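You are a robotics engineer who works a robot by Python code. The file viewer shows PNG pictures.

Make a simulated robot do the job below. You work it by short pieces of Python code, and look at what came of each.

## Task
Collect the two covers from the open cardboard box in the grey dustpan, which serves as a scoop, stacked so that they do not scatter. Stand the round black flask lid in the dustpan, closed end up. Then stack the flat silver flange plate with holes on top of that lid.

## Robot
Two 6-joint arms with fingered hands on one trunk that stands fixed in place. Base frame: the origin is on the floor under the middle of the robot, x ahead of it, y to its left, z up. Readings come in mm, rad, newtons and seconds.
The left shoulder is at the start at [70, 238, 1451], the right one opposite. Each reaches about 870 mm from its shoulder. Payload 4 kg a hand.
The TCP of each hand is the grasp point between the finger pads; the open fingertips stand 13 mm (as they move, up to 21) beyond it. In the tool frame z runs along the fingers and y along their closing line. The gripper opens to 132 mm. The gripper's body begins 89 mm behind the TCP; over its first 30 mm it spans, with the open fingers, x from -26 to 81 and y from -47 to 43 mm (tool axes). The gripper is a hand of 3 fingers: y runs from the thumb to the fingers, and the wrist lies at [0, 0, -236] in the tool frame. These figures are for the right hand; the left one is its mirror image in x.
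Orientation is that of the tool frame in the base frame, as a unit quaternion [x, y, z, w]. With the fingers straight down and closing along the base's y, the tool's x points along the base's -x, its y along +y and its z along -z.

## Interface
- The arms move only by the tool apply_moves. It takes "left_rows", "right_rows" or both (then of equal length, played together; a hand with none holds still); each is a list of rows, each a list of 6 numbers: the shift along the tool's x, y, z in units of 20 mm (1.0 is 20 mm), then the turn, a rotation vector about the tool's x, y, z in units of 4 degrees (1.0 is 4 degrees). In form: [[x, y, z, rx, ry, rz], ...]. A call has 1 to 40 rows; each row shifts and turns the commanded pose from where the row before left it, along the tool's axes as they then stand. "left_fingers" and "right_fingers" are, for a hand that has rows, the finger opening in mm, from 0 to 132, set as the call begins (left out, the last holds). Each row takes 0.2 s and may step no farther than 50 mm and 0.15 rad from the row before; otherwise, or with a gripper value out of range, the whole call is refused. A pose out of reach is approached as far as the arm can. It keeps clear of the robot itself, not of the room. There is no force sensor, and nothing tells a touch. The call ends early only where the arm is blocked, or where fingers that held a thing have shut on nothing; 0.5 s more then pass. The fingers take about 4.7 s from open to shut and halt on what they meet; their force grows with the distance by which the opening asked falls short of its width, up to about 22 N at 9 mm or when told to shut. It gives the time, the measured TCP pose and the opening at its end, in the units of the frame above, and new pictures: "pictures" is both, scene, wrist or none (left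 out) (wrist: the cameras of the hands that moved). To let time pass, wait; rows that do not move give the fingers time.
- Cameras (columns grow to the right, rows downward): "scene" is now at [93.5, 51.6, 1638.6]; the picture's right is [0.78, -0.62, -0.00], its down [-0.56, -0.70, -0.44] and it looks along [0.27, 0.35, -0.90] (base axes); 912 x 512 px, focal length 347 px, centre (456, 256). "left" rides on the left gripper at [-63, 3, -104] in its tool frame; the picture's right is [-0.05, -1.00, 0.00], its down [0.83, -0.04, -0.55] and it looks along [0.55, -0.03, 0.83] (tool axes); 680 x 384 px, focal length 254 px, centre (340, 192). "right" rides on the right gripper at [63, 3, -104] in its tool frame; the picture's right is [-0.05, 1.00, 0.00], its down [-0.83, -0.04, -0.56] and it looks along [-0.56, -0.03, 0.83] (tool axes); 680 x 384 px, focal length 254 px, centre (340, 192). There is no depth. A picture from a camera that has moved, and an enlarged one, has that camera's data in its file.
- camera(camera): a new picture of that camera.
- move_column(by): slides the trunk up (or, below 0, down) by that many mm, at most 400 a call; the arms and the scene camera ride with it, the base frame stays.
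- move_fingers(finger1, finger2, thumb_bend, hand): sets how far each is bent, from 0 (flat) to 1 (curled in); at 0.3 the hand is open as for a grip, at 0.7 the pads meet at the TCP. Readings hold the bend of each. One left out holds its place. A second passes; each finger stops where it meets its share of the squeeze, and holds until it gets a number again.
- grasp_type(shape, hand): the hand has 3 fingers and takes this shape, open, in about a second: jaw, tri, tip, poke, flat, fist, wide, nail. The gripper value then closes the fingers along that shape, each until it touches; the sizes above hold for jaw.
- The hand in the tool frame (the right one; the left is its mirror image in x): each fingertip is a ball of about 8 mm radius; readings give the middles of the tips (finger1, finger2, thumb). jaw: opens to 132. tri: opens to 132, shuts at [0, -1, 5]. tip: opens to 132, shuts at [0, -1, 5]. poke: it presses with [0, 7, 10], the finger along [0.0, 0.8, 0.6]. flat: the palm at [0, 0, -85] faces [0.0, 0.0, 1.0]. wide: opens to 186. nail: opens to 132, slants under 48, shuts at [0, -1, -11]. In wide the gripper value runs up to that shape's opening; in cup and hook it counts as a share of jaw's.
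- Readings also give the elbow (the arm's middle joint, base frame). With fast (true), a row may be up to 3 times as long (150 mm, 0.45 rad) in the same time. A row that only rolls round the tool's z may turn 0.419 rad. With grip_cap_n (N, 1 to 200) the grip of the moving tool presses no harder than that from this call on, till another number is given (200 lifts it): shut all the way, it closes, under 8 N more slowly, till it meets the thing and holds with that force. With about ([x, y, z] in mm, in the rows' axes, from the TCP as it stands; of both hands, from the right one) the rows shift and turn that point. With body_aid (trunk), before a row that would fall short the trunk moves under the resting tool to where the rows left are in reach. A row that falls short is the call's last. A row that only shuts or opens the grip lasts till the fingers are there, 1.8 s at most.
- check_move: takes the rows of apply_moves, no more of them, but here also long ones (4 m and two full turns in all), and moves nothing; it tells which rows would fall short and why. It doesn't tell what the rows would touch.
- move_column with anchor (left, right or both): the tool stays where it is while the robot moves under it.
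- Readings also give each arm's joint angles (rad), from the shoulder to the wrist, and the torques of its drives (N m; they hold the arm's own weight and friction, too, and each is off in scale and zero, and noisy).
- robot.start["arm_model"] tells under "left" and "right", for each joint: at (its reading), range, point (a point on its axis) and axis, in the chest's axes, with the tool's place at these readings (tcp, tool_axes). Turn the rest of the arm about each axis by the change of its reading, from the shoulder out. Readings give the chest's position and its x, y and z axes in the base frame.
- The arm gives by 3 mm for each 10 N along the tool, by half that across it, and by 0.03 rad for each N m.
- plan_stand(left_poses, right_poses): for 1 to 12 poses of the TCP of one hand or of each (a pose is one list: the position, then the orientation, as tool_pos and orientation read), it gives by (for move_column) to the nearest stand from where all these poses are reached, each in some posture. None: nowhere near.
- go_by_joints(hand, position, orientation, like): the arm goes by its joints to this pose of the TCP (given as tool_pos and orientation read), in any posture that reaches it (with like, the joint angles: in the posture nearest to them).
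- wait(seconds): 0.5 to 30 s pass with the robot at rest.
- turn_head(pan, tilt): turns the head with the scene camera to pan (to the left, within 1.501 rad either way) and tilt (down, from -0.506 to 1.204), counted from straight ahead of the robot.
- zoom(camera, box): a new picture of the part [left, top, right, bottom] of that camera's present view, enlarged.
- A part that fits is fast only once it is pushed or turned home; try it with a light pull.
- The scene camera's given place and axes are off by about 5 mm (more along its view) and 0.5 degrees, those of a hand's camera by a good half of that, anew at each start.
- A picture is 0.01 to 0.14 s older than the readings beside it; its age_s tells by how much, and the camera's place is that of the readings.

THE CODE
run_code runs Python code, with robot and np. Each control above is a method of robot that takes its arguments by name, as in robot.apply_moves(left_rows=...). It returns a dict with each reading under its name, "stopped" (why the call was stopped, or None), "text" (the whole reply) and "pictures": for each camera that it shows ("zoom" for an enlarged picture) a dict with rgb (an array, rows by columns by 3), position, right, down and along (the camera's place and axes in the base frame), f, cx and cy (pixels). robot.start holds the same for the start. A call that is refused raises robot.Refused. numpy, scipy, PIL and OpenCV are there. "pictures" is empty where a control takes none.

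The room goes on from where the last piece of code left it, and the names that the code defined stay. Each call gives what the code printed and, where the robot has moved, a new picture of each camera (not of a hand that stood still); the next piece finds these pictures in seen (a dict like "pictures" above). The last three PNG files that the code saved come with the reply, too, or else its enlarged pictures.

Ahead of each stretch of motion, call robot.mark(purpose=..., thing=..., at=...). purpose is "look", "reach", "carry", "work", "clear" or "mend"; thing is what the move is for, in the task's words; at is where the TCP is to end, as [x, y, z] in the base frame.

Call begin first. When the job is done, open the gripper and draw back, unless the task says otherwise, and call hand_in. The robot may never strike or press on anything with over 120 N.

Request:
begin()

```text
The code runs in /workdir/runs/start0.
time: 0.0
left_tool_pos: [373.3, 427.7, 1103.5]
left_orientation: [0.0, 1.0, 0.0, -0.001]
left_gripper_width: 131.9
left_shape: jaw
left_bend: [0.3, 0.3, 0.3]
left_fingertips: [[-12.2, 73.7, 4.7], [12.3, 73.3, 5.2], [0.0, -75.5, 3.9]]
left_joint angles: [-0.274, 1.445, 0.0, 2.086, 1.326, -1.393, 2.091]
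left_joint torques: [5.93, 11.62, 0.19, 1.04, -0.04, -0.09, -0.01]
left_elbow: [88.3, 556.8, 1402.9]
right_tool_pos: [543.9, -236.4, 1030.4]
right_orientation: [-0.001, 1.0, -0.001, -0.002]
right_gripper_width: 132.2
right_shape: jaw
right_bend: [0.3, 0.3, 0.3]
right_fingertips: [[12.5, 74.1, 4.6], [-12.4, 74.4, 4.8], [-0.8, -74.9, 3.3]]
right_joint angles: [0.457, 0.0, 0.0, 1.503, 0.0, -1.96, -1.571]
right_joint torques: [15.42, -1.43, -0.79, 6.64, 0.12, 0.06, 0.1]
right_elbow: [239.6, -238.8, 1177.3]
trunk travel left (down, up): [-896.0, 44.0]
chest position: [3.1, 1.6, 1450.3]
chest axes: [[1.0, 0.0, -0.0022], [0.0, 1.0, -0.001], [0.0022, 0.001, 1.0]]
head pan, tilt: [0.897, 1.112]
at 0 s; pictures: scene, right, left
```

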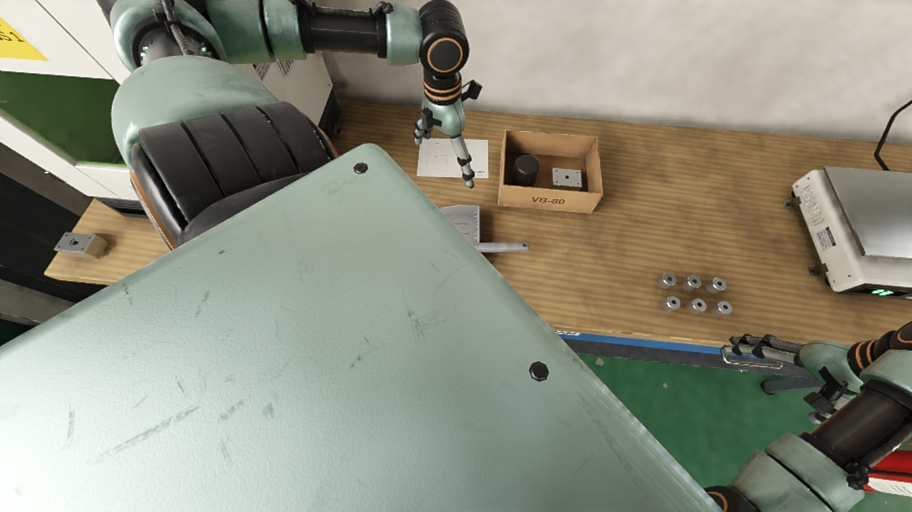

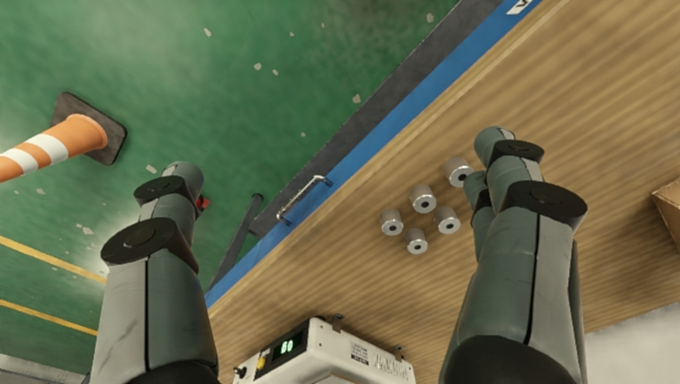

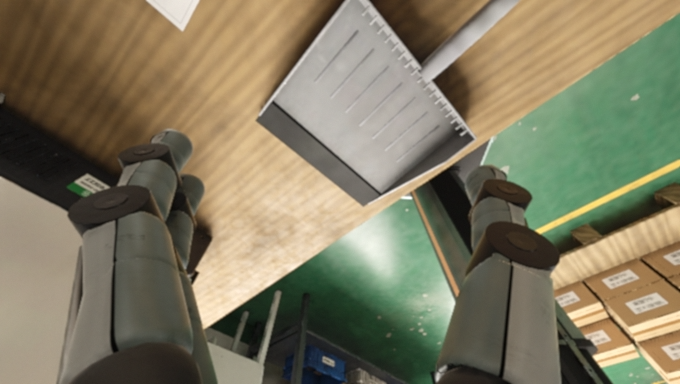

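```python
import json
from PIL import Image
for k,v in robot.start.items():
    if k not in('pictures','text'): print(k,v)
for k,p in robot.start['pictures'].items():
    print(k,{a:b for a,b in p.items() if a!='rgb'})
z1=robot.zoom(camera='scene',box=[485,115,625,220])
z2=robot.zoom(camera='scene',box=[405,170,565,290])
z3=robot.zoom(camera='left',box=[240,0,540,220])
for z in (z1,z2,z3):
    p=z['pictures']['zoom'];print(p['rgb'].shape,{a:b for a,b in p.items() if a!='rgb'})
```

```text
stopped None
time 0.0
left_tool_pos [373.3, 427.7, 1103.5]
left_orientation [0.0, 1.0, 0.0, -0.001]
left_gripper_width 131.9
left_shape jaw
left_bend [0.3, 0.3, 0.3]
left_fingertips [[-12.2, 73.7, 4.7], [12.3, 73.3, 5.2], [0.0, -75.5, 3.9]]
left_joint angles [-0.274, 1.445, 0.0, 2.086, 1.326, -1.393, 2.091]
left_joint torques [5.93, 11.62, 0.19, 1.04, -0.04, -0.09, -0.01]
left_elbow [88.3, 556.8, 1402.9]
right_tool_pos [543.9, -236.4, 1030.4]
right_orientation [-0.001, 1.0, -0.001, -0.002]
right_gripper_width 132.2
right_shape jaw
right_bend [0.3, 0.3, 0.3]
right_fingertips [[12.5, 74.1, 4.6], [-12.4, 74.4, 4.8], [-0.8, -74.9, 3.3]]
right_joint angles [0.457, 0.0, 0.0, 1.503, 0.0, -1.96, -1.571]
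right_joint torques [15.42, -1.43, -0.79, 6.64, 0.12, 0.06, 0.1]
right_elbow [239.6, -238.8, 1177.3]
trunk travel left (down, up) [-896.0, 44.0]
chest position [3.1, 1.6, 1450.3]
chest axes [[1.0, 0.0, -0.0022], [0.0, 1.0, -0.001], [0.0022, 0.001, 1.0]]
head pan, tilt [0.897, 1.112]
arm_model {'left': {'at': [-0.27437, 1.44583, 0.0, 2.08619, 1.3261, -1.3926, 2.09073], 'range': [[-1.15192, 2.96706], [-0.40143, 2.56563], [0.0, 0.0], [0.03491, 2.51327], [-2.86234, 2.86234], [-2.00713, 2.00713], [-3.00197, 3.00197]], 'point': [[66.8, 166.3, 0.8], [66.8, 236.1, 0.8], [63.6, 331.6, -10.6], [84.9, 554.2, -45.4], [184.5, 530.7, -70.1], [367.8, 425.9, -107.7], [368.0, 426.0, -162.7]], 'axis': [[0.0, -1.0, -0.001], [0.9632, 0.0003, -0.2688], [0.0, 0.0, 0.0], [-0.2667, -0.1236, -0.9558], [-0.8546, 0.4888, 0.1752], [-0.4969, -0.8678, -0.0026], [-0.0031, -0.0013, 1.0]], 'slides': [False, False, False, False, False, False, False], 'tcp': [368.5, 426.2, -344.0], 'tool_axes': [[-1.0, 0.0001, -0.0031], [0.0001, 1.0, 0.0013], [0.0031, 0.0013, -1.0]]}, 'right': {'at': [0.45797, -0.00035, 0.0, 1.50255, -0.00052, -1.95931, -1.57149], 'range': [[-1.15192, 2.96706], [-0.40143, 2.56563], [0.0, 0.0], [0.03491, 2.51327], [-2.86234, 2.86234], [-2.00713, 2.00713], [-3.00197, 3.00197]], 'point': [[66.8, -169.4, 0.4], [66.8, -239.2, 0.3], [109.5, -239.1, -85.8], [236.0, -238.8, -273.6], [340.7, -238.8, -262.7], [538.9, -238.9, -180.7], [539.1, -238.9, -235.7]], 'axis': [[0.0, -1.0, -0.001], [-0.896, 0.0005, -0.4441], [0.0, 0.0, 0.0], [0.0001, -1.0, -0.0013], [0.9242, -0.0004, 0.382], [-0.0001, -1.0, -0.0008], [0.0034, 0.0008, -1.0]], 'slides': [False, False, False, False, False, False, False], 'tcp': [539.7, -238.7, -417.1], 'tool_axes': [[-1.0, -0.0006, -0.0034], [-0.0006, 1.0, 0.0008], [0.0034, 0.0008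, -1.0]]}}
scene {'position': array([  93.5,   51.6, 1638.6]), 'right': array([ 0.781 , -0.6245, -0.0011]), 'down': array([-0.5608, -0.7006, -0.4412]), 'along': array([ 0.2748,  0.3452, -0.8974]), 'f': 346.6, 'cx': 456.0, 'cy': 256.0, 'age_s': 0.038}
right {'position': array([ 482.3, -232.1, 1134.8]), 'right': array([ 5.060e-02,  9.987e-01, -7.000e-04]), 'down': array([ 0.8311, -0.0416,  0.5546]), 'along': array([ 0.5538, -0.0286, -0.8322]), 'f': 253.8, 'cx': 340.0, 'cy': 192.0, 'age_s': 0.054}
left {'position': array([ 435.5,  432.7, 1207.5]), 'right': array([ 5.200e-02, -9.987e-01,  5.000e-04]), 'down': array([-0.8303, -0.0429,  0.5557]), 'along': array([-0.555 , -0.0294, -0.8314]), 'f': 253.8, 'cx': 340.0, 'cy': 192.0, 'age_s': 0.031}
(512, 912, 3) {'position': array([  93.5,   51.6, 1638.6]), 'right': array([ 0.781 , -0.6245, -0.0011]), 'down': array([-0.5608, -0.7006, -0.4412]), 'along': array([ 0.2748,  0.3452, -0.8974]), 'f': 1690.3, 'cx': -26.7, 'cy': 687.5, 'age_s': 0.038}
(512, 912, 3) {'position': array([  93.5,   51.6, 1638.6]), 'right': array([ 0.781 , -0.6245, -0.0011]), 'down': array([-0.5608, -0.7006, -0.4412]), 'along': array([ 0.2748,  0.3452, -0.8974]), 'f': 1479.0, 'cx': 332.3, 'cy': 366.9, 'age_s': 0.038}
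(384, 680, 3) {'position': array([ 435.5,  432.7, 1207.5]), 'right': array([ 5.200e-02, -9.987e-01,  5.000e-04]), 'down': array([-0.8303, -0.0429,  0.5557]), 'along': array([-0.555 , -0.0294, -0.8314]), 'f': 443.0, 'cx': 252.7, 'cy': 335.1, 'age_s': 0.031}
at 0 s; pictures: 002_zoom.png, 003_zoom.png, 004_zoom.png
```

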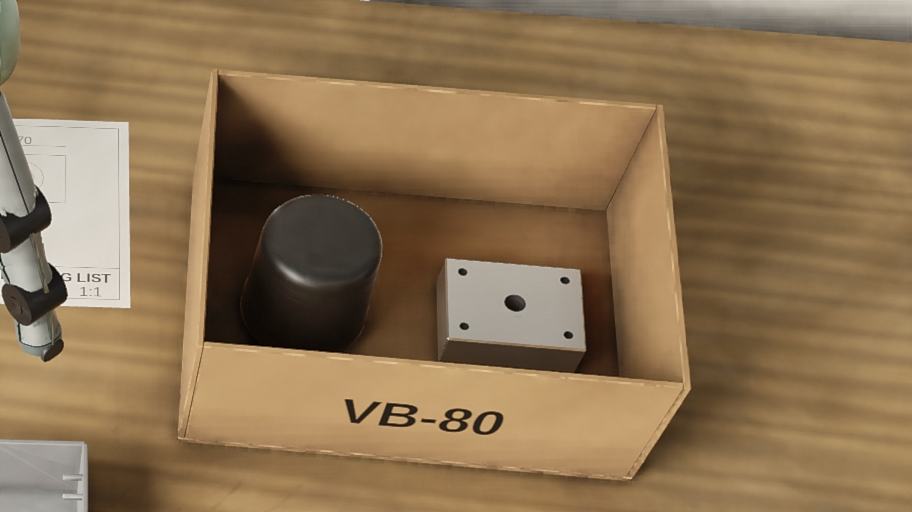

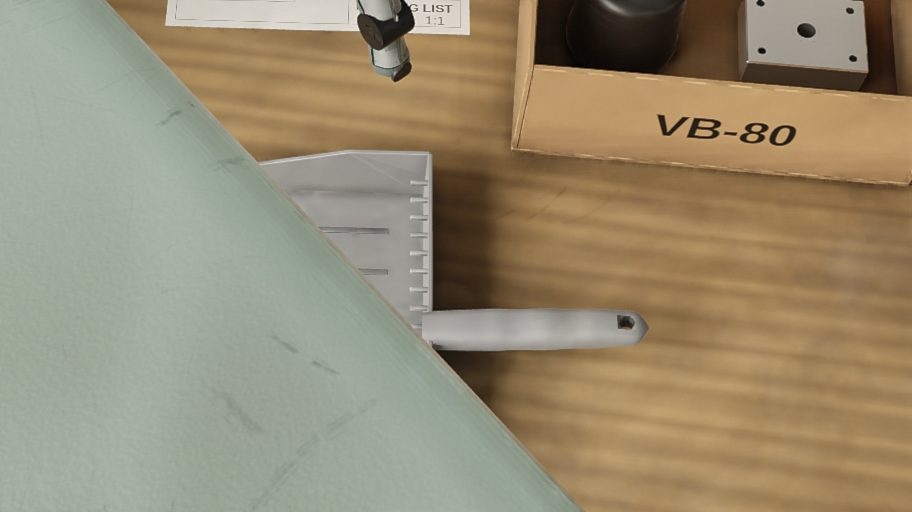

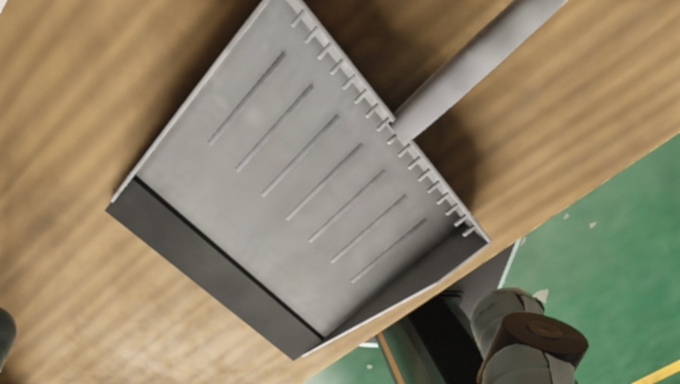

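```python
from scipy.spatial.transform import Rotation as R
def ray(p,u,v):
    d=p['along']+p['right']*(u-p['cx'])/p['f']+p['down']*(v-p['cy'])/p['f']
    return np.array(p['position'],float),d/np.linalg.norm(d)
def onz(p,u,v,z):
    o,d=ray(p,u,v);return o+d*(z-o[2])/d[2]
def tri(*obs):
    A=np.zeros((3,3));b=np.zeros(3);L=[]
    for p,u,v in obs:
        o,d=ray(p,u,v);M=np.eye(3)-np.outer(d,d);A+=M;b+=M@o;L.append((o,M))
    x=np.linalg.solve(A,b)
    return x,[round(float(np.linalg.norm(M@(x-o))),1) for o,M in L]
def proj(p,x):
    d=np.array(x,float)-p['position'];w=d@p['along']
    return np.array([p['cx']+p['f']*(d@p['right'])/w,p['cy']+p['f']*(d@p['down'])/w])
def Z(cam,box):
    return robot.zoom(camera=cam,box=box)['pictures']['zoom']
np.set_printoptions(precision=1,suppress=True)
P0=robot.start['pictures']
zb,zd,zl=[z['pictures']['zoom'] for z in (z1,z2,z3)]
za=Z('scene',[540,160,596,196])
zc=Z('scene',[45,220,125,270])
zr=Z('right',[360,140,500,270])
```

```text
at 0 s; pictures: 005_zoom.png, 006_zoom.png, 007_zoom.png
```

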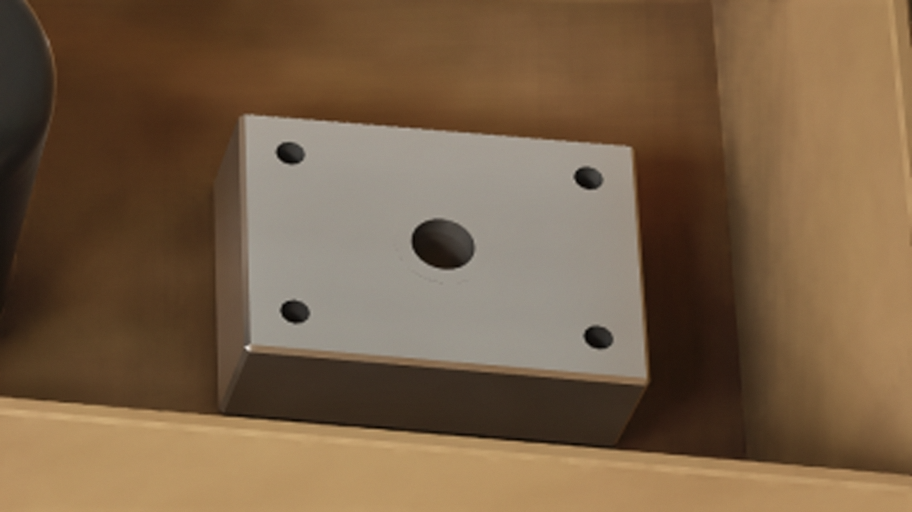

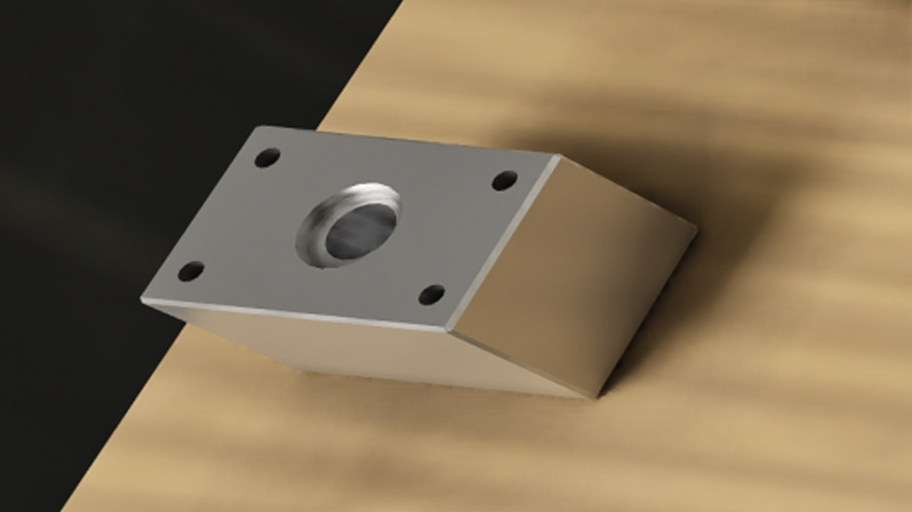

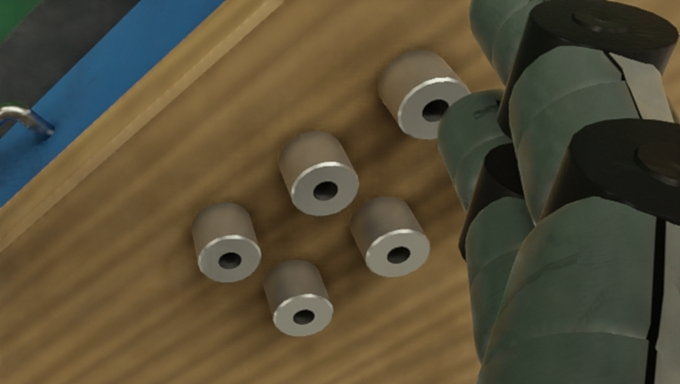

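```python
zs=Z('scene',[650,262,745,322])
zl2=Z('left',[120,0,400,160])
zp=Z('scene',[408,128,548,198])
```

```text
at 0 s; pictures: 008_zoom.png, 009_zoom.png, 010_zoom.png
```

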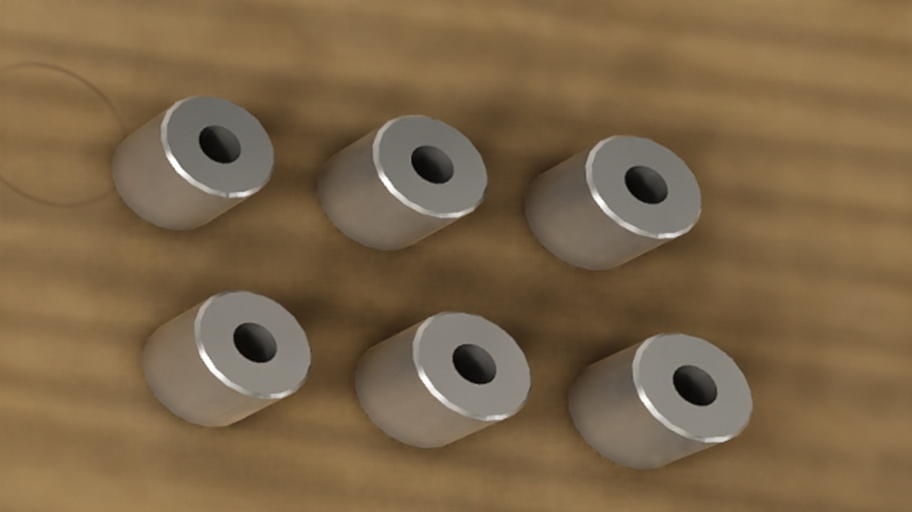

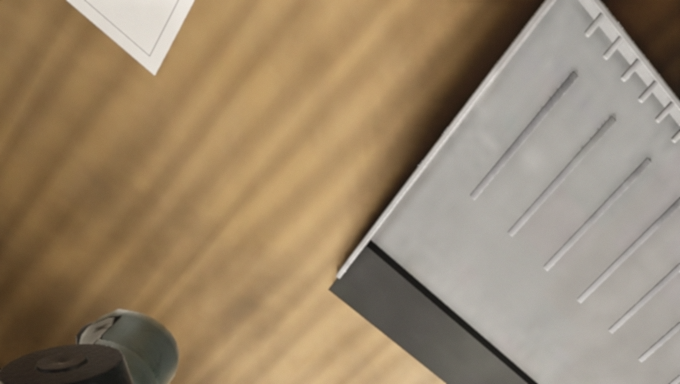

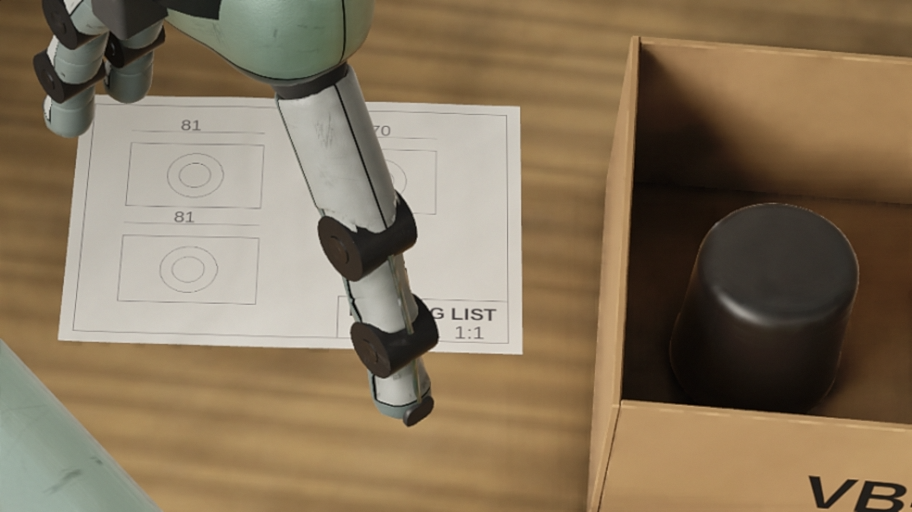

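```python
print('paper',tri((zp,59,340),(zl2,156,75)))
for a,b in [((255,342),(435,110)),((474,363),(325,190)),((695,385),(230,260)),((432,164),(399,255)),((646,184),(304,316))]:
    print(tri((zs,*a),(zr,*b)))
print('rib1',tri((zd,389,231),(zl,283,52)),'rib2',tri((zd,388,272),(zl,311,85)))
print('handle root',tri((zd,423,329),(zl,398,135)))
```

```text
paper (array([414.6, 630.7, 834.2]), [4.1, 4.1])
(array([676.1, -68. , 825.8]), [3.9, 3.9])
(array([ 726.4, -112. ,  818.2]), [3.1, 3.1])
(array([ 778.7, -157.5,  810.1]), [1.8, 1.8])
(array([768.5, -67.3, 822.3]), [1.7, 1.7])
(array([ 819.1, -111.8,  815.9]), [0.9, 0.9])
rib1 (array([428. , 411.6, 836.7]), [1.4, 1.4]) rib2 (array([408.7, 389.3, 836. ]), [1.4, 1.4])
handle root (array([384.6, 330.3, 876.3]), [1.4, 1.4])
at 0 s; pictures: none, as the robot has not moved
```

```python
def height(p,base,top,z0):
    b=onz(p,*base,z0);o,d=ray(p,*top)
    t=((b-o)[:2]@d[:2])/(d[:2]@d[:2]);x=o+t*d
    return b,x
for T in (820,835):
    print('T',T)
    print('box FL',height(zb,(179,438),(201,343),T))
    print('box FR',height(zb,(632,480),(690,388),T))
    H=height(zb,(632,480),(690,388),T)[1][2]
    print('rim',[onz(zb,*q,H) for q in [(201,343),(690,388),(662,105),(214,69)]])
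    print('plate',height(za,(617,444),(649,383),T+3),height(za,(221,412),(247,347),T+3))
    h=height(za,(617,444),(649,383),T+3)[1][2]
    c=[onz(za,*q,h) for q in [(247,347),(649,383),(634,146),(242,114)]]
    print(c,[np.linalg.norm(c[i]-c[i-1]) for i in range(4)],onz(za,443,244,h))
    for hl in (60,70,80,90):
        print('lid',hl,onz(zp,778,262,T+hl),np.linalg.norm(onz(zp,697,262,T+hl)-onz(zp,859,270,T+hl)))
    print('lid base',onz(zp,754,352,T+3),np.linalg.norm(onz(zp,670,350,T+3)-onz(zp,838,358,T+3)))
    print('pan',[onz(zl,*q,T+2) for q in [(106,209),(294,360),(135,177),(325,338),(283,52),(425,220),(209,143),(352,282)]])
Image.fromarray(P0['scene']['rgb']).resize((1824,1024),Image.LANCZOS).save('s.png')
```

```text
T 820
box FL (array([538.6, 418. , 820. ]), array([540. , 416.4, 909.1]))
box FR (array([722.2, 233.9, 820. ]), array([722.2, 233.9, 907.9]))
rim [array([540.7, 417. , 907.9]), array([722.2, 233.9, 907.9]), array([863.8, 377. , 907.9]), array([680.3, 560.4, 907.9])]
plate (array([751.2, 305.6, 823. ]), array([751.2, 305.6, 843. ])) (array([694.2, 361.5, 823. ]), array([694.2, 361.5, 844.1]))
[array([695.1, 361.9, 843. ]), array([751.2, 305.6, 843. ]), array([793.7, 348.3, 843. ]), array([737.1, 404.3, 843. ])] [np.float64(59.68789581103897), np.float64(79.48069684680952), np.float64(60.25764781430637), np.float64(79.59988340899798)] [744.7 355.3 843. ]
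lid 60 [661.8 442.9 880. ] 69.38732383566327
lid 70 [654.3 437.8 890. ] 68.47264780302864
lid 80 [646.9 432.6 900. ] 67.55797177039396
lid 90 [639.4 427.5 910. ] 66.64329573775936
lid base [659.8 441.3 823. ] 75.72912721450933
pan [array([304.7, 554.8, 822. ]), array([147.9, 372.5, 822. ]), array([333.5, 526.8, 822. ]), array([178.4, 343. , 822. ]), array([428.7, 409.9, 822. ]), array([309.4, 272. , 822. ]), array([363.6, 464.2, 822. ]), array([245. , 326.2, 822. ])]
T 835
box FL (array([530.5, 411.3, 835. ]), array([531.8, 409.7, 922.5]))
box FR (array([710.7, 230.5, 835. ]), array([710.7, 230.6, 921.3]))
rim [array([532.5, 410.3, 921.3]), array([710.7, 230.6, 921.3]), array([849.7, 371.1, 921.3]), array([669.6, 551.1, 921.3])]
plate (array([739.1, 301. , 838. ]), array([739.1, 300.9, 857.6])) (array([683.2, 355.8, 838. ]), array([683.2, 355.8, 858.7]))
[array([684. , 356.2, 857.6]), array([739.1, 300.9, 857.6]), array([780.8, 342.9, 857.6]), array([725.3, 397.9, 857.6])] [np.float64(58.590153735063545), np.float64(78.01893807694414), np.float64(59.149427219388976), np.float64(78.13593263516894)] [732.7 349.8 857.6]
lid 60 [650.6 435.2 895. ] 68.01530978671134
lid 70 [643.1 430.1 905. ] 67.10063375407665
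lid 80 [635.6 424.9 915. ] 66.18595772144204
lid 90 [628.1 419.7 925. ] 65.27128168880736
lid base [649.3 434.2 838. ] 74.33636494352153
pan [array([309.8, 550.1, 837. ]), array([159.1, 374.9, 837. ]), array([337.5, 523.1, 837. ]), array([188.4, 346.5, 837. ]), array([429. , 410.7, 837. ]), array([314.3, 278.3, 837. ]), array([366.4, 463. , 837. ]), array([252.4, 330.3, 837. ])]
at 0 s; pictures: s.png
```

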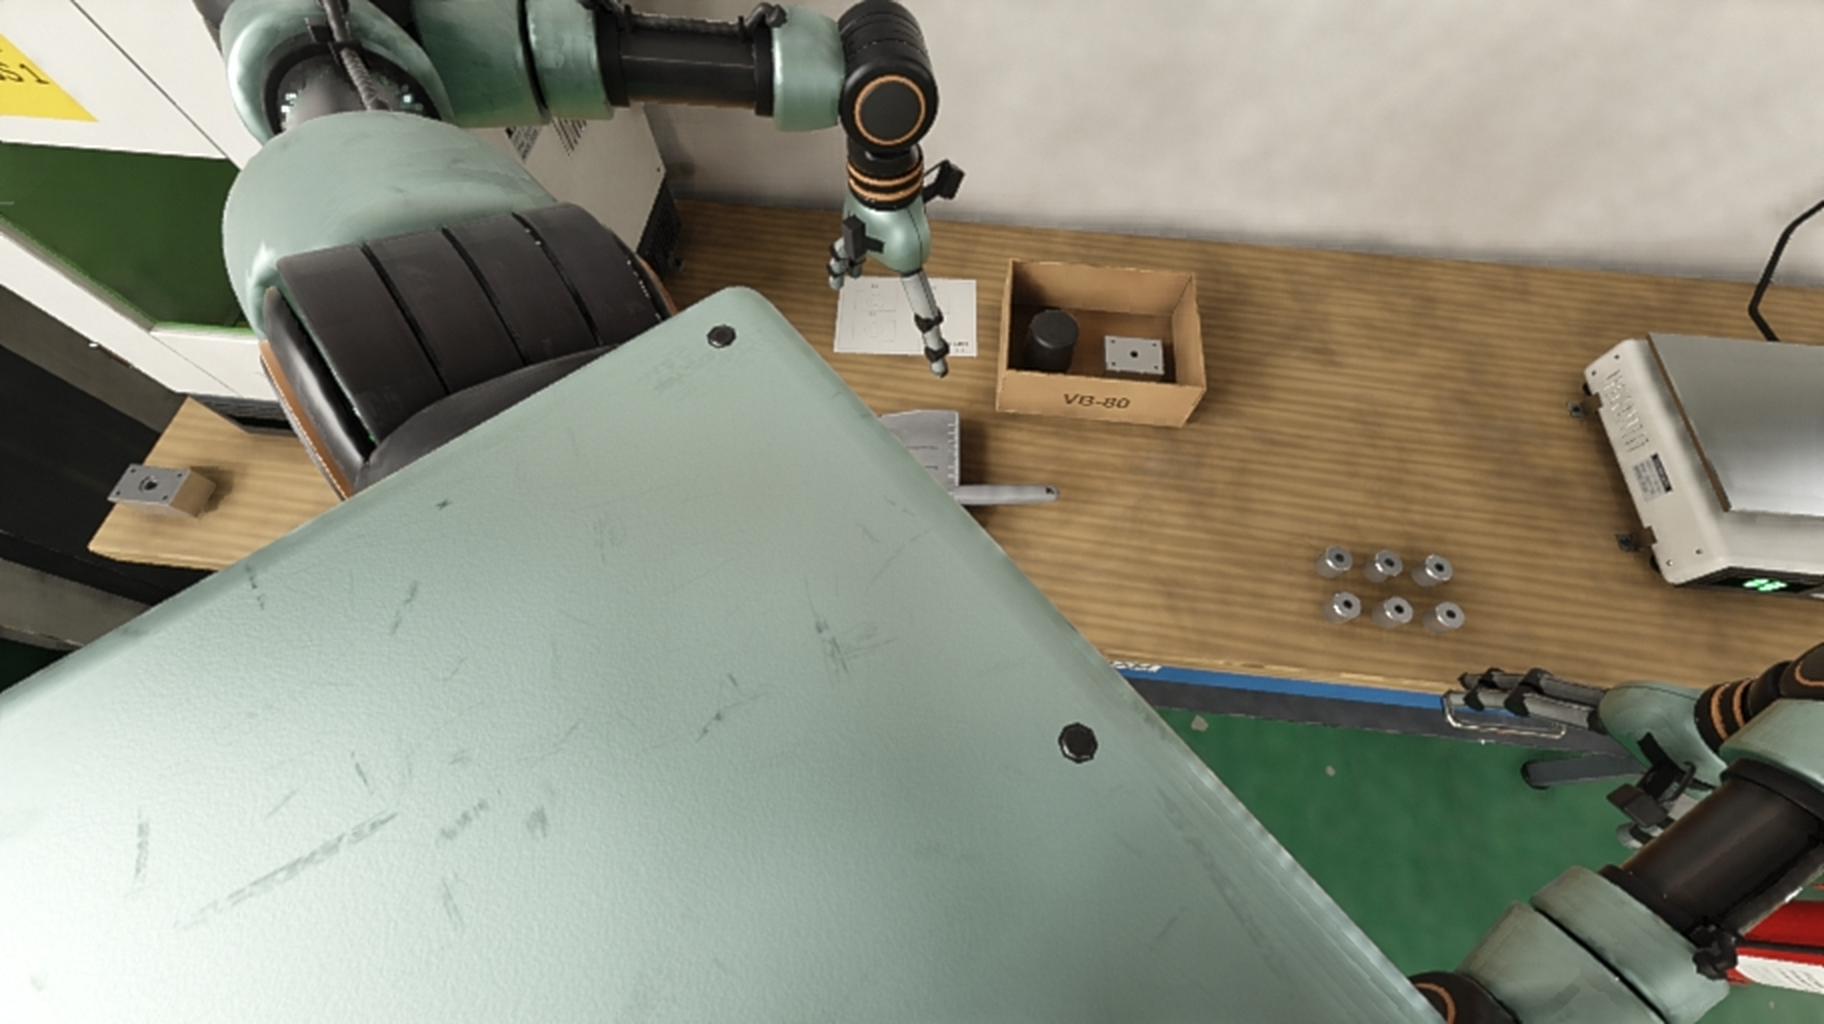

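```python
from scipy.optimize import least_squares
AM=robot.start['arm_model']['left']
at=np.array(AM['at']);rng=np.array(AM['range']);pts=np.array(AM['point']);axs=np.array(AM['axis'])
CA=np.array(robot.start['chest axes']).T;CP=np.array(robot.start['chest position'])
J=[0,1,3,4,5,6]
def fk(q,dz=0):
    Rm=np.eye(3);t=np.zeros(3);P=[]
    for j,qq in zip(J,q):
        P.append(Rm@pts[j]+t)
        r=R.from_rotvec(axs[j]/np.linalg.norm(axs[j])*(qq-at[j])).as_matrix()
        t=t+Rm@(pts[j]-r@pts[j]);Rm=Rm@r
    c=CP+[0,0,dz]
    return CA@(Rm@np.array(AM['tcp'])+t)+c,CA@Rm@np.array(AM['tool_axes']).T,[CA@p+c for p in P]
def ik(p,Rm,dz,q0):
    def f(q):
        a,b,_=fk(q,dz);return np.r_[a-p,300*R.from_matrix(b@Rm.T).as_rotvec()]
    s=least_squares(f,np.clip(q0,rng[J,0]+1e-3,rng[J,1]-1e-3),bounds=(rng[J,0],rng[J,1]))
    return s.x,np.linalg.norm(s.fun)
def ori(az,ty=0,tx=0):
    # az: azimuth of the closing line (thumb->fingers); ty: lean about closing line (fingers point to -tool x); tx: lean, fingers point to +tool y
    y=np.array([np.cos(np.radians(az)),np.sin(np.radians(az)),0]);z=np.array([0,0,-1.]);x=np.cross(y,z)
    return np.c_[x,y,z]@R.from_euler('x',-tx,degrees=True).as_matrix()@R.from_euler('y',-ty,degrees=True).as_matrix()
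np.set_printoptions(precision=2,suppress=True)
print(fk(at[J])[0]); print(ori(45,18,4))
poses={'start':([373,428,1103],ori(90)),'lidpre':([645,448,990],ori(45,12)),'lid':([658,440,860],ori(45,12)),'panpre':([335,375,960],ori(45,12)),'pan':([335,375,860],ori(45,12)),
'platepre':([720,372,950],ori(45,19,4)),'plate':([742,354,842],ori(45,19,4)),'stack':([335,375,900],ori(45,19,4)),'out':([335,375,1000],ori(45,19,4))}
for dz in (-200,-260,-320,-380):
    print(dz);q=at[J]
    for k,(p,Rm) in poses.items():
        q,e=ik(np.array(p,float),Rm,dz,np.array([0.5,0.5,1.3,0.5,-1.5,1.5]) if k!='start' else q);P=fk(q,dz)[2]
        print('  ',k,q,round(e,1),'elbow',P[2].round(),'d',round(np.linalg.norm(P[4]-P[1])))
S=P0['scene'];Rr=P0['right'];L=P0['left']
print('edge',[onz(S,*q,828) for q in [(560,326),(700,341),(45,274)]],[onz(L,*q,828) for q in [(203,327),(676,16)]],[onz(Rr,*q,828) for q in [(215,310),(560,0)]])
print('handle',tri((S,724,348),(Rr,329,183)),tri((S,723,358),(Rr,318,177)),tri((S,779,366),(Rr,279,216)))
```

```text
[ 370.84  427.46 1105.06]
[[-0.66  0.71  0.27]
 [ 0.69  0.71 -0.17]
 [-0.31  0.07 -0.95]]
-200
   start [ 0.28  1.57  2.09  1.72 -1.82  2.11] 2.2 elbow [  99.  558. 1259.] d 370
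   lidpre [ 1.    0.48  0.94  0.47 -1.88  0.55] 0.0 elbow [ 325.  386. 1122.] d 594
   lid [ 0.95  0.41  0.64  0.42 -1.53  0.46] 0.0 elbow [ 326.  366. 1104.] d 623
   panpre [-0.22  1.57  2.29  1.45 -1.29  1.51] 49.2 elbow [  99.  558. 1244.] d 318
   pan [-0.59  1.57  2.21  1.22 -0.94  1.5 ] 22.0 elbow [  95.  558. 1234.] d 340
   platepre [ 1.06  0.31  0.72  0.4  -1.57  0.56] 0.0 elbow [ 351.  336. 1129.] d 616
   plate [ 1.17  0.25  0.19  0.37 -1.13  0.44] 12.8 elbow [ 368.  316. 1158.] d 639
   stack [-0.51  1.57  2.28  1.15 -0.96  1.59] 57.5 elbow [  96.  558. 1236.] d 320
   out [-0.08  1.57  2.35  1.46 -1.34  1.57] 76.6 elbow [ 100.  558. 1248.] d 299
-260
   start [ 0.2   2.    2.03  2.04 -1.57  1.98] 0.0 elbow [  73.  530. 1326.] d 388
   lidpre [ 1.11  0.48  0.94  0.44 -1.98  0.56] 0.0 elbow [ 338.  386. 1091.] d 594
   lid [ 0.97  0.43  0.79  0.43 -1.69  0.51] 0.0 elbow [ 326.  372. 1050.] d 610
   panpre [ 0.02  1.57  2.3   1.6  -1.48  1.51] 53.1 elbow [ 100.  558. 1191.] d 314
   pan [-0.37  1.57  2.26  1.35 -1.16  1.5 ] 41.4 elbow [  98.  558. 1180.] d 325
   platepre [ 1.14  0.32  0.78  0.39 -1.69  0.59] 0.0 elbow [ 359.  338. 1090.] d 611
   plate [ 1.27  0.25  0.19  0.34 -1.24  0.47] 0.9 elbow [ 375.  318. 1127.] d 639
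   stack [-0.26  1.57  2.34  1.33 -1.2   1.58] 72.4 elbow [  99.  558. 1183.] d 304
   out [ 0.18  1.57  2.35  1.65 -1.52  1.56] 74.8 elbow [  99.  558. 1196.] d 302
-320
   start [ 0.19  2.23  1.92  2.25 -1.54  1.84] 0.0 elbow [  63.  490. 1330.] d 414
   lidpre [ 1.31  0.46  0.76  0.35 -2.01  0.51] 12.3 elbow [ 356.  379. 1086.] d 613
   lid [ 1.03  0.45  0.86  0.43 -1.82  0.54] 0.0 elbow [ 334.  376. 1009.] d 603
   panpre [ 0.25  1.57  2.29  1.76 -1.65  1.52] 48.0 elbow [  99.  558. 1138.] d 318
   pan [-0.14  1.57  2.3   1.5  -1.36  1.51] 51.5 elbow [ 100.  558. 1126.] d 315
   platepre [ 1.25  0.32  0.76  0.37 -1.78  0.6 ] 0.0 elbow [ 368.  338. 1062.] d 613
   plate [ 1.2   0.26  0.5   0.34 -1.49  0.55] 0.0 elbow [ 370.  321. 1048.] d 631
   stack [ 0.01  1.57  2.36  1.52 -1.4   1.57] 77.1 elbow [ 100.  558. 1131.] d 299
   out [ 0.42  1.57  2.3   1.81 -1.68  1.54] 63.6 elbow [  97.  558. 1143.] d 314
-380
   start [ 0.17  2.41  1.78  2.42 -1.59  1.71] 0.0 elbow [  58.  452. 1311.] d 447
   lidpre [ 1.56  0.43  0.51  0.22 -2.01  0.46] 15.2 elbow [ 362.  370. 1098.] d 631
   lid [ 1.14  0.45  0.87  0.4  -1.93  0.55] 0.0 elbow [345. 376. 977.] d 602
   panpre [ 0.47  1.57  2.24  1.89 -1.79  1.52] 34.1 elbow [  97.  558. 1084.] d 330
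   pan [ 0.1   1.57  2.3   1.66 -1.54  1.52] 52.4 elbow [ 100.  558. 1074.] d 314
   platepre [ 1.39  0.31  0.68  0.33 -1.84  0.6 ] 0.0 elbow [ 376.  335. 1046.] d 620
   plate [ 1.27  0.27  0.57  0.33 -1.61  0.58] 0.0 elbow [ 374.  323. 1008.] d 627
   stack [ 0.26  1.57  2.33  1.7  -1.58  1.55] 72.1 elbow [  99.  558. 1079.] d 305
   out [ 0.63  1.57  2.24  1.94 -1.81  1.53] 43.8 elbow [  94.  558. 1089.] d 332
edge [array([418.69,  65.01, 828.  ]), array([ 646.92, -162.86,  828.  ]), array([-506.67,  977.17,  828.  ])] [array([-289.91,  777.36,  828.  ]), array([463.47,  20.21, 828.  ])] [array([ 971.51, -520.63,  828.  ]), array([474.69, -19.32, 828.  ])]
handle (array([ 798.45, -269.31,  639.55]), [11.5, 11.5]) (array([ 804.16, -298.37,  596.09]), [9.9, 9.9]) (array([1029.71, -471.34,  453.2 ]), [4.0, 4.0])
at 0 s; pictures: none, as the robot has not moved
```

```python
for dz in (0,-40,-80,-120,-160):
    print(dz)
    for k,(p,Rm) in {'panpre':([335,375,960],ori(45,10)),'pan':([335,375,860],ori(45,10)),'stack':([335,375,900],ori(45,19,4)),'out':([335,375,970],ori(45,19,4)),'stack90':([335,375,900],ori(0,19,4)),'lidhi':([640,452,1100+dz],ori(45,10))}.items():
        q,e=ik(np.array(p,float),Rm,dz,np.array([0.,0.8,1.8,0.5,-1.5,1.5]));P=fk(q,dz)[2]
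        print('  ',k,q,round(e,1),'elbow',P[2].round(),'d',round(np.linalg.norm(P[4]-P[1])))
e1=Z('right',[440,0,610,96]);e2=Z('right',[190,170,400,330]);e3=Z('scene',[690,315,850,405])
```

```text
0
   panpre [-0.46  0.92  2.03  0.88 -1.25  1.13] 0.0 elbow [  11.  493. 1264.] d 387
   pan [-0.36  0.58  1.72  0.68 -1.21  0.84] 0.0 elbow [   4.  414. 1189.] d 460
   stack [-0.54  0.79  1.88  0.84 -0.94  0.93] 0.0 elbow [ -20.  465. 1242.] d 424
   out [-0.71  1.22  2.08  0.94 -0.78  1.3 ] 0.0 elbow [  21.  539. 1348.] d 373
   stack90 [-0.35  0.77  1.7   1.08 -1.24 -0.02] 0.0 elbow [  19.  460. 1223.] d 464
   lidhi [ 0.9   0.46  0.84  0.44 -1.7   0.51] 0.0 elbow [ 314.  379. 1295.] d 605
-40
   panpre [-0.53  1.18  2.13  1.02 -1.14  1.3 ] 0.0 elbow [  34.  534. 1289.] d 362
   pan [-0.4   0.69  1.85  0.74 -1.25  0.94] 0.0 elbow [   1.  442. 1171.] d 430
   stack [-0.62  0.99  2.    0.9  -0.9   1.11] 0.0 elbow [  -8.  505. 1249.] d 394
   out [-0.82  1.57  2.16  0.93 -0.61  1.62] 15.4 elbow [  90.  558. 1389.] d 353
   stack90 [-0.41  0.91  1.82  1.18 -1.21  0.09] 0.0 elbow [  20.  491. 1218.] d 437
   lidhi [ 0.9   0.46  0.84  0.44 -1.7   0.51] 0.0 elbow [ 314.  379. 1255.] d 605
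-80
   panpre [-0.64  1.57  2.19  1.18 -0.9   1.51] 8.2 elbow [  94.  558. 1353.] d 344
   pan [-0.44  0.83  1.97  0.83 -1.26  1.06] 0.0 elbow [   5.  475. 1163.] d 401
   stack [-0.77  1.37  2.11  0.94 -0.68  1.42] 0.0 elbow [  46.  551. 1303.] d 366
   out [-0.69  1.57  2.21  1.02 -0.76  1.6 ] 37.0 elbow [  93.  558. 1352.] d 338
   stack90 [-0.48  1.12  1.93  1.31 -1.11  0.2 ] 0.0 elbow [  31.  526. 1232.] d 412
   lidhi [ 0.9   0.46  0.84  0.44 -1.7   0.51] 0.0 elbow [ 314.  379. 1215.] d 605
-120
   panpre [-0.51  1.57  2.24  1.26 -1.05  1.51] 23.8 elbow [  96.  558. 1316.] d 332
   pan [-0.49  1.03  2.08  0.95 -1.22  1.21] 0.0 elbow [  19.  513. 1171.] d 374
   stack [-0.79  1.57  2.17  0.95 -0.64  1.62] 21.2 elbow [  91.  558. 1309.] d 350
   out [-0.55  1.57  2.27  1.13 -0.92  1.59] 54.0 elbow [  95.  558. 1315.] d 323
   stack90 [-0.69  1.57  2.01  1.6  -0.76  0.3 ] 3.0 elbow [  93.  558. 1312.] d 391
   lidhi [ 0.9   0.46  0.84  0.44 -1.7   0.51] 0.0 elbow [ 314.  379. 1175.] d 605
-160
   panpre [-0.37  1.57  2.27  1.35 -1.19  1.51] 35.4 elbow [  98.  558. 1280.] d 323
   pan [-0.63  1.44  2.17  1.12 -0.96  1.44] 0.0 elbow [  70.  556. 1240.] d 350
   stack [-0.66  1.57  2.23  1.05 -0.8   1.6 ] 41.7 elbow [  94.  558. 1272.] d 334
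   out [-0.39  1.57  2.31  1.24 -1.08  1.58] 66.3 elbow [  98.  558. 1279.] d 310
   stack90 [-0.57  1.57  2.04  1.62 -0.9   0.33] 22.1 elbow [  95.  558. 1275.] d 385
   lidhi [ 0.9   0.46  0.84  0.44 -1.7   0.51] 0.0 elbow [ 314.  379. 1135.] d 605
at 0 s; pictures: 011_zoom.png, 012_zoom.png, 013_zoom.png
```

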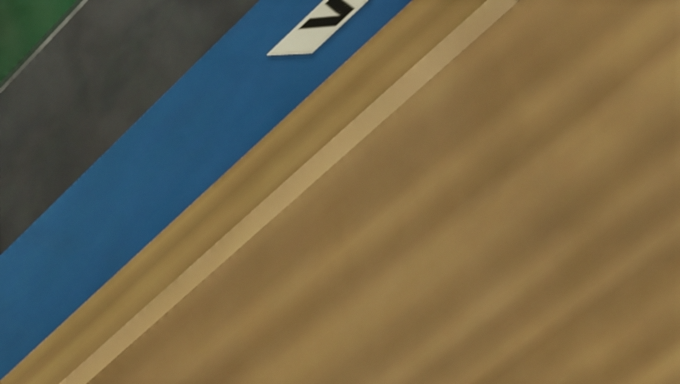

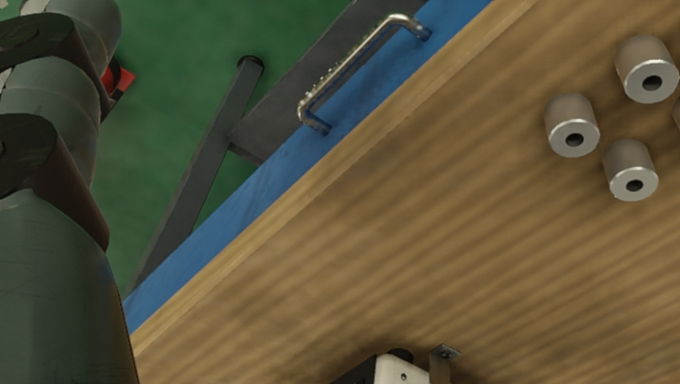

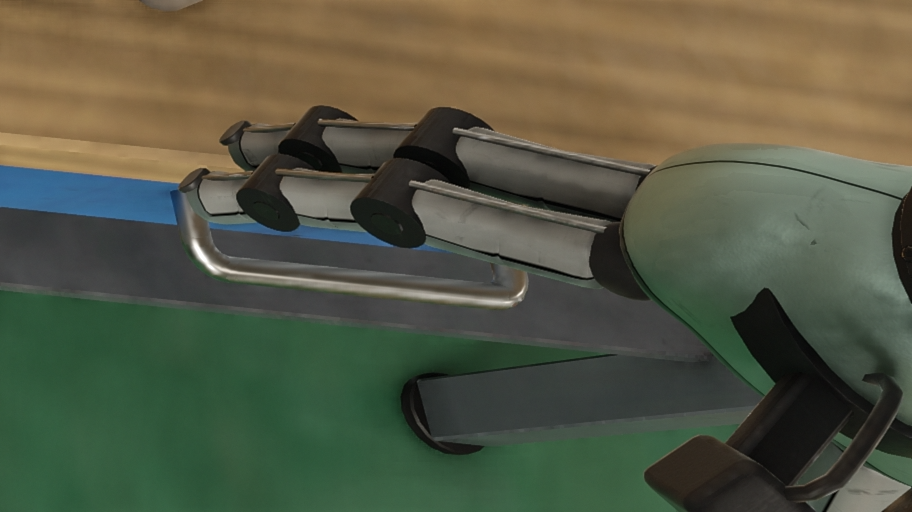

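```python
print([onz(e1,*q,828) for q in [(520,0),(88,383)]],[onz(e2,*q,828) for q in [(536,0),(140,352)]],onz(e3,210,268,750),onz(e2,396,18,750))
st=robot.start
def cur():
    return np.array(st['left_tool_pos'],float),R.from_quat(st['left_orientation']).as_matrix()
def mkrows(P,Rs):
    rows=[]
    for i in range(1,len(P)):
        rows.append([float(v) for v in np.r_[Rs[i-1].T@(P[i]-P[i-1])/20,np.degrees(R.from_matrix(Rs[i-1].T@Rs[i]).as_rotvec())/4]])
    return rows
def path(p1,R1=None,n=10,ctrl=()):
    from math import comb
    p0,R0=cur();R1=R0 if R1 is None else R1
    C=np.array([p0,*ctrl,p1],float);m=len(C)-1
    t=np.linspace(0,1,n+1);s=t*t*(3-2*t)
    P=[sum(comb(m,k)*u**k*(1-u)**(m-k)*C[k] for k in range(m+1)) for u in s]
    rv=R.from_matrix(R1@R0.T).as_rotvec()
    Rs=[R.from_rotvec(rv*u).as_matrix()@R0 for u in s]
    return P,Rs
def show():
    for k in ('stopped','time','left_tool_pos','left_orientation','left_gripper_width','left_bend','left_fingertips','left_joint angles','left_joint torques','chest position','right_tool_pos'): print(k,st.get(k))
def go(p1,R1=None,n=10,ctrl=(),**kw):
    global st
    rows=mkrows(*path(p1,R1,n,ctrl))
    st=robot.apply_moves(left_rows=rows,**kw);show()
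tgt=[645,446,1085]
rows=mkrows(*path(tgt,ori(45,10),12))
c=robot.check_move(left_rows=rows);print(c['text'])
```

```text
[array([475.16,  -9.67, 828.  ]), array([559.64, -94.63, 828.  ])] [array([ 652.73, -190.53,  828.  ]), array([ 995.88, -535.95,  828.  ])] [ 706.8  -255.43  750.  ] [ 705.92 -281.76  750.  ]
every row is in reach
left fingertips at the last pose, as now bent (base frame): [[704.0, 490.0, 1084.0], [688.0, 506.0, 1080.0], [590.0, 393.0, 1083.0]]
at 0 s; pictures: scene
```

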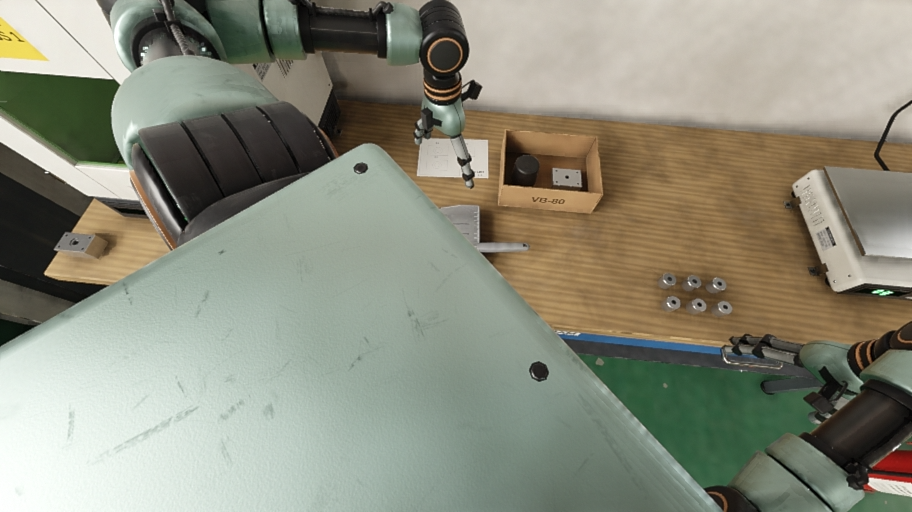

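```python
robot.mark(purpose='reach',thing='round black flask lid',at=[655,438,862])
go(tgt,ori(45,10),12,left_fingers=102,pictures='both')
P1=st['pictures'];st1=st
```

```text
stopped None
time 3.6
left_tool_pos [642.3, 446.5, 1086.1]
left_orientation [0.381, 0.92, -0.032, 0.081]
left_gripper_width 100.3
left_bend [0.39, 0.39, 0.4]
left_fingertips [[-11.8, 58.6, 6.2], [12.6, 58.9, 6.0], [-0.2, -60.2, 3.8]]
left_joint angles [0.871, 0.447, 0.0, 0.86, 0.442, -1.682, 0.518]
left_joint torques [15.41, 5.76, 0.2, 5.8, 0.21, -0.07, 0.03]
chest position [4.2, 0.6, 1450.5]
right_tool_pos [542.8, -237.0, 1030.8]
at 4 s; pictures: scene, left
```

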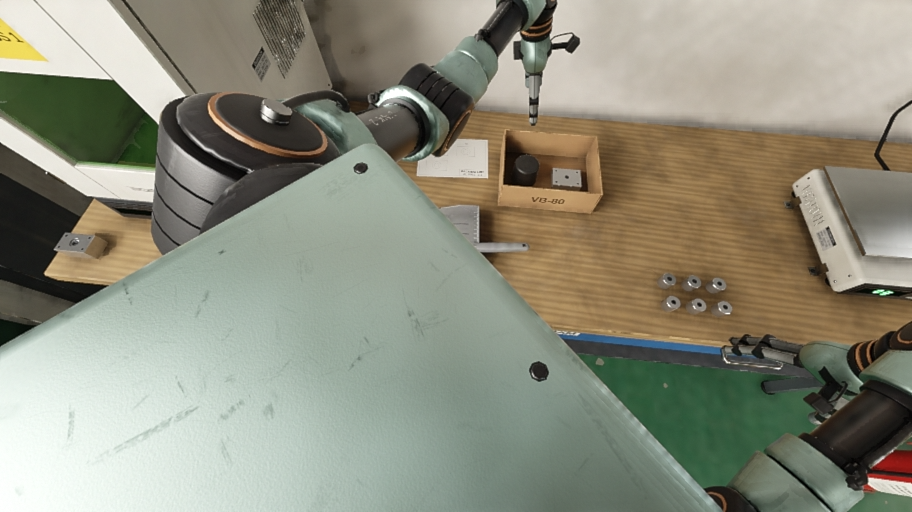

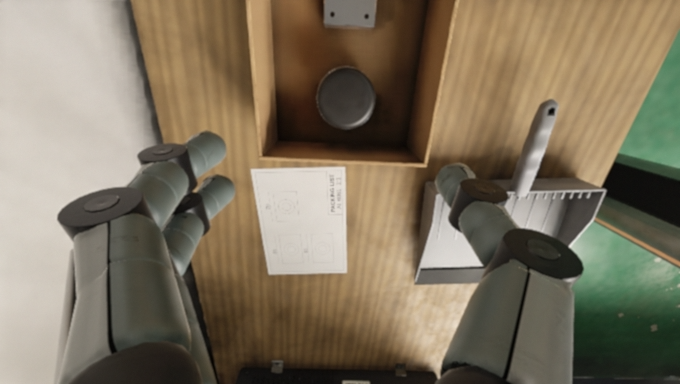

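```python
a1=Z('left',[225,0,475,141]);a2=Z('left',[230,145,470,290]);a3=Z('left',[400,90,620,290])
```

```text
at 4 s; pictures: 018_zoom.png, 019_zoom.png, 020_zoom.png
```

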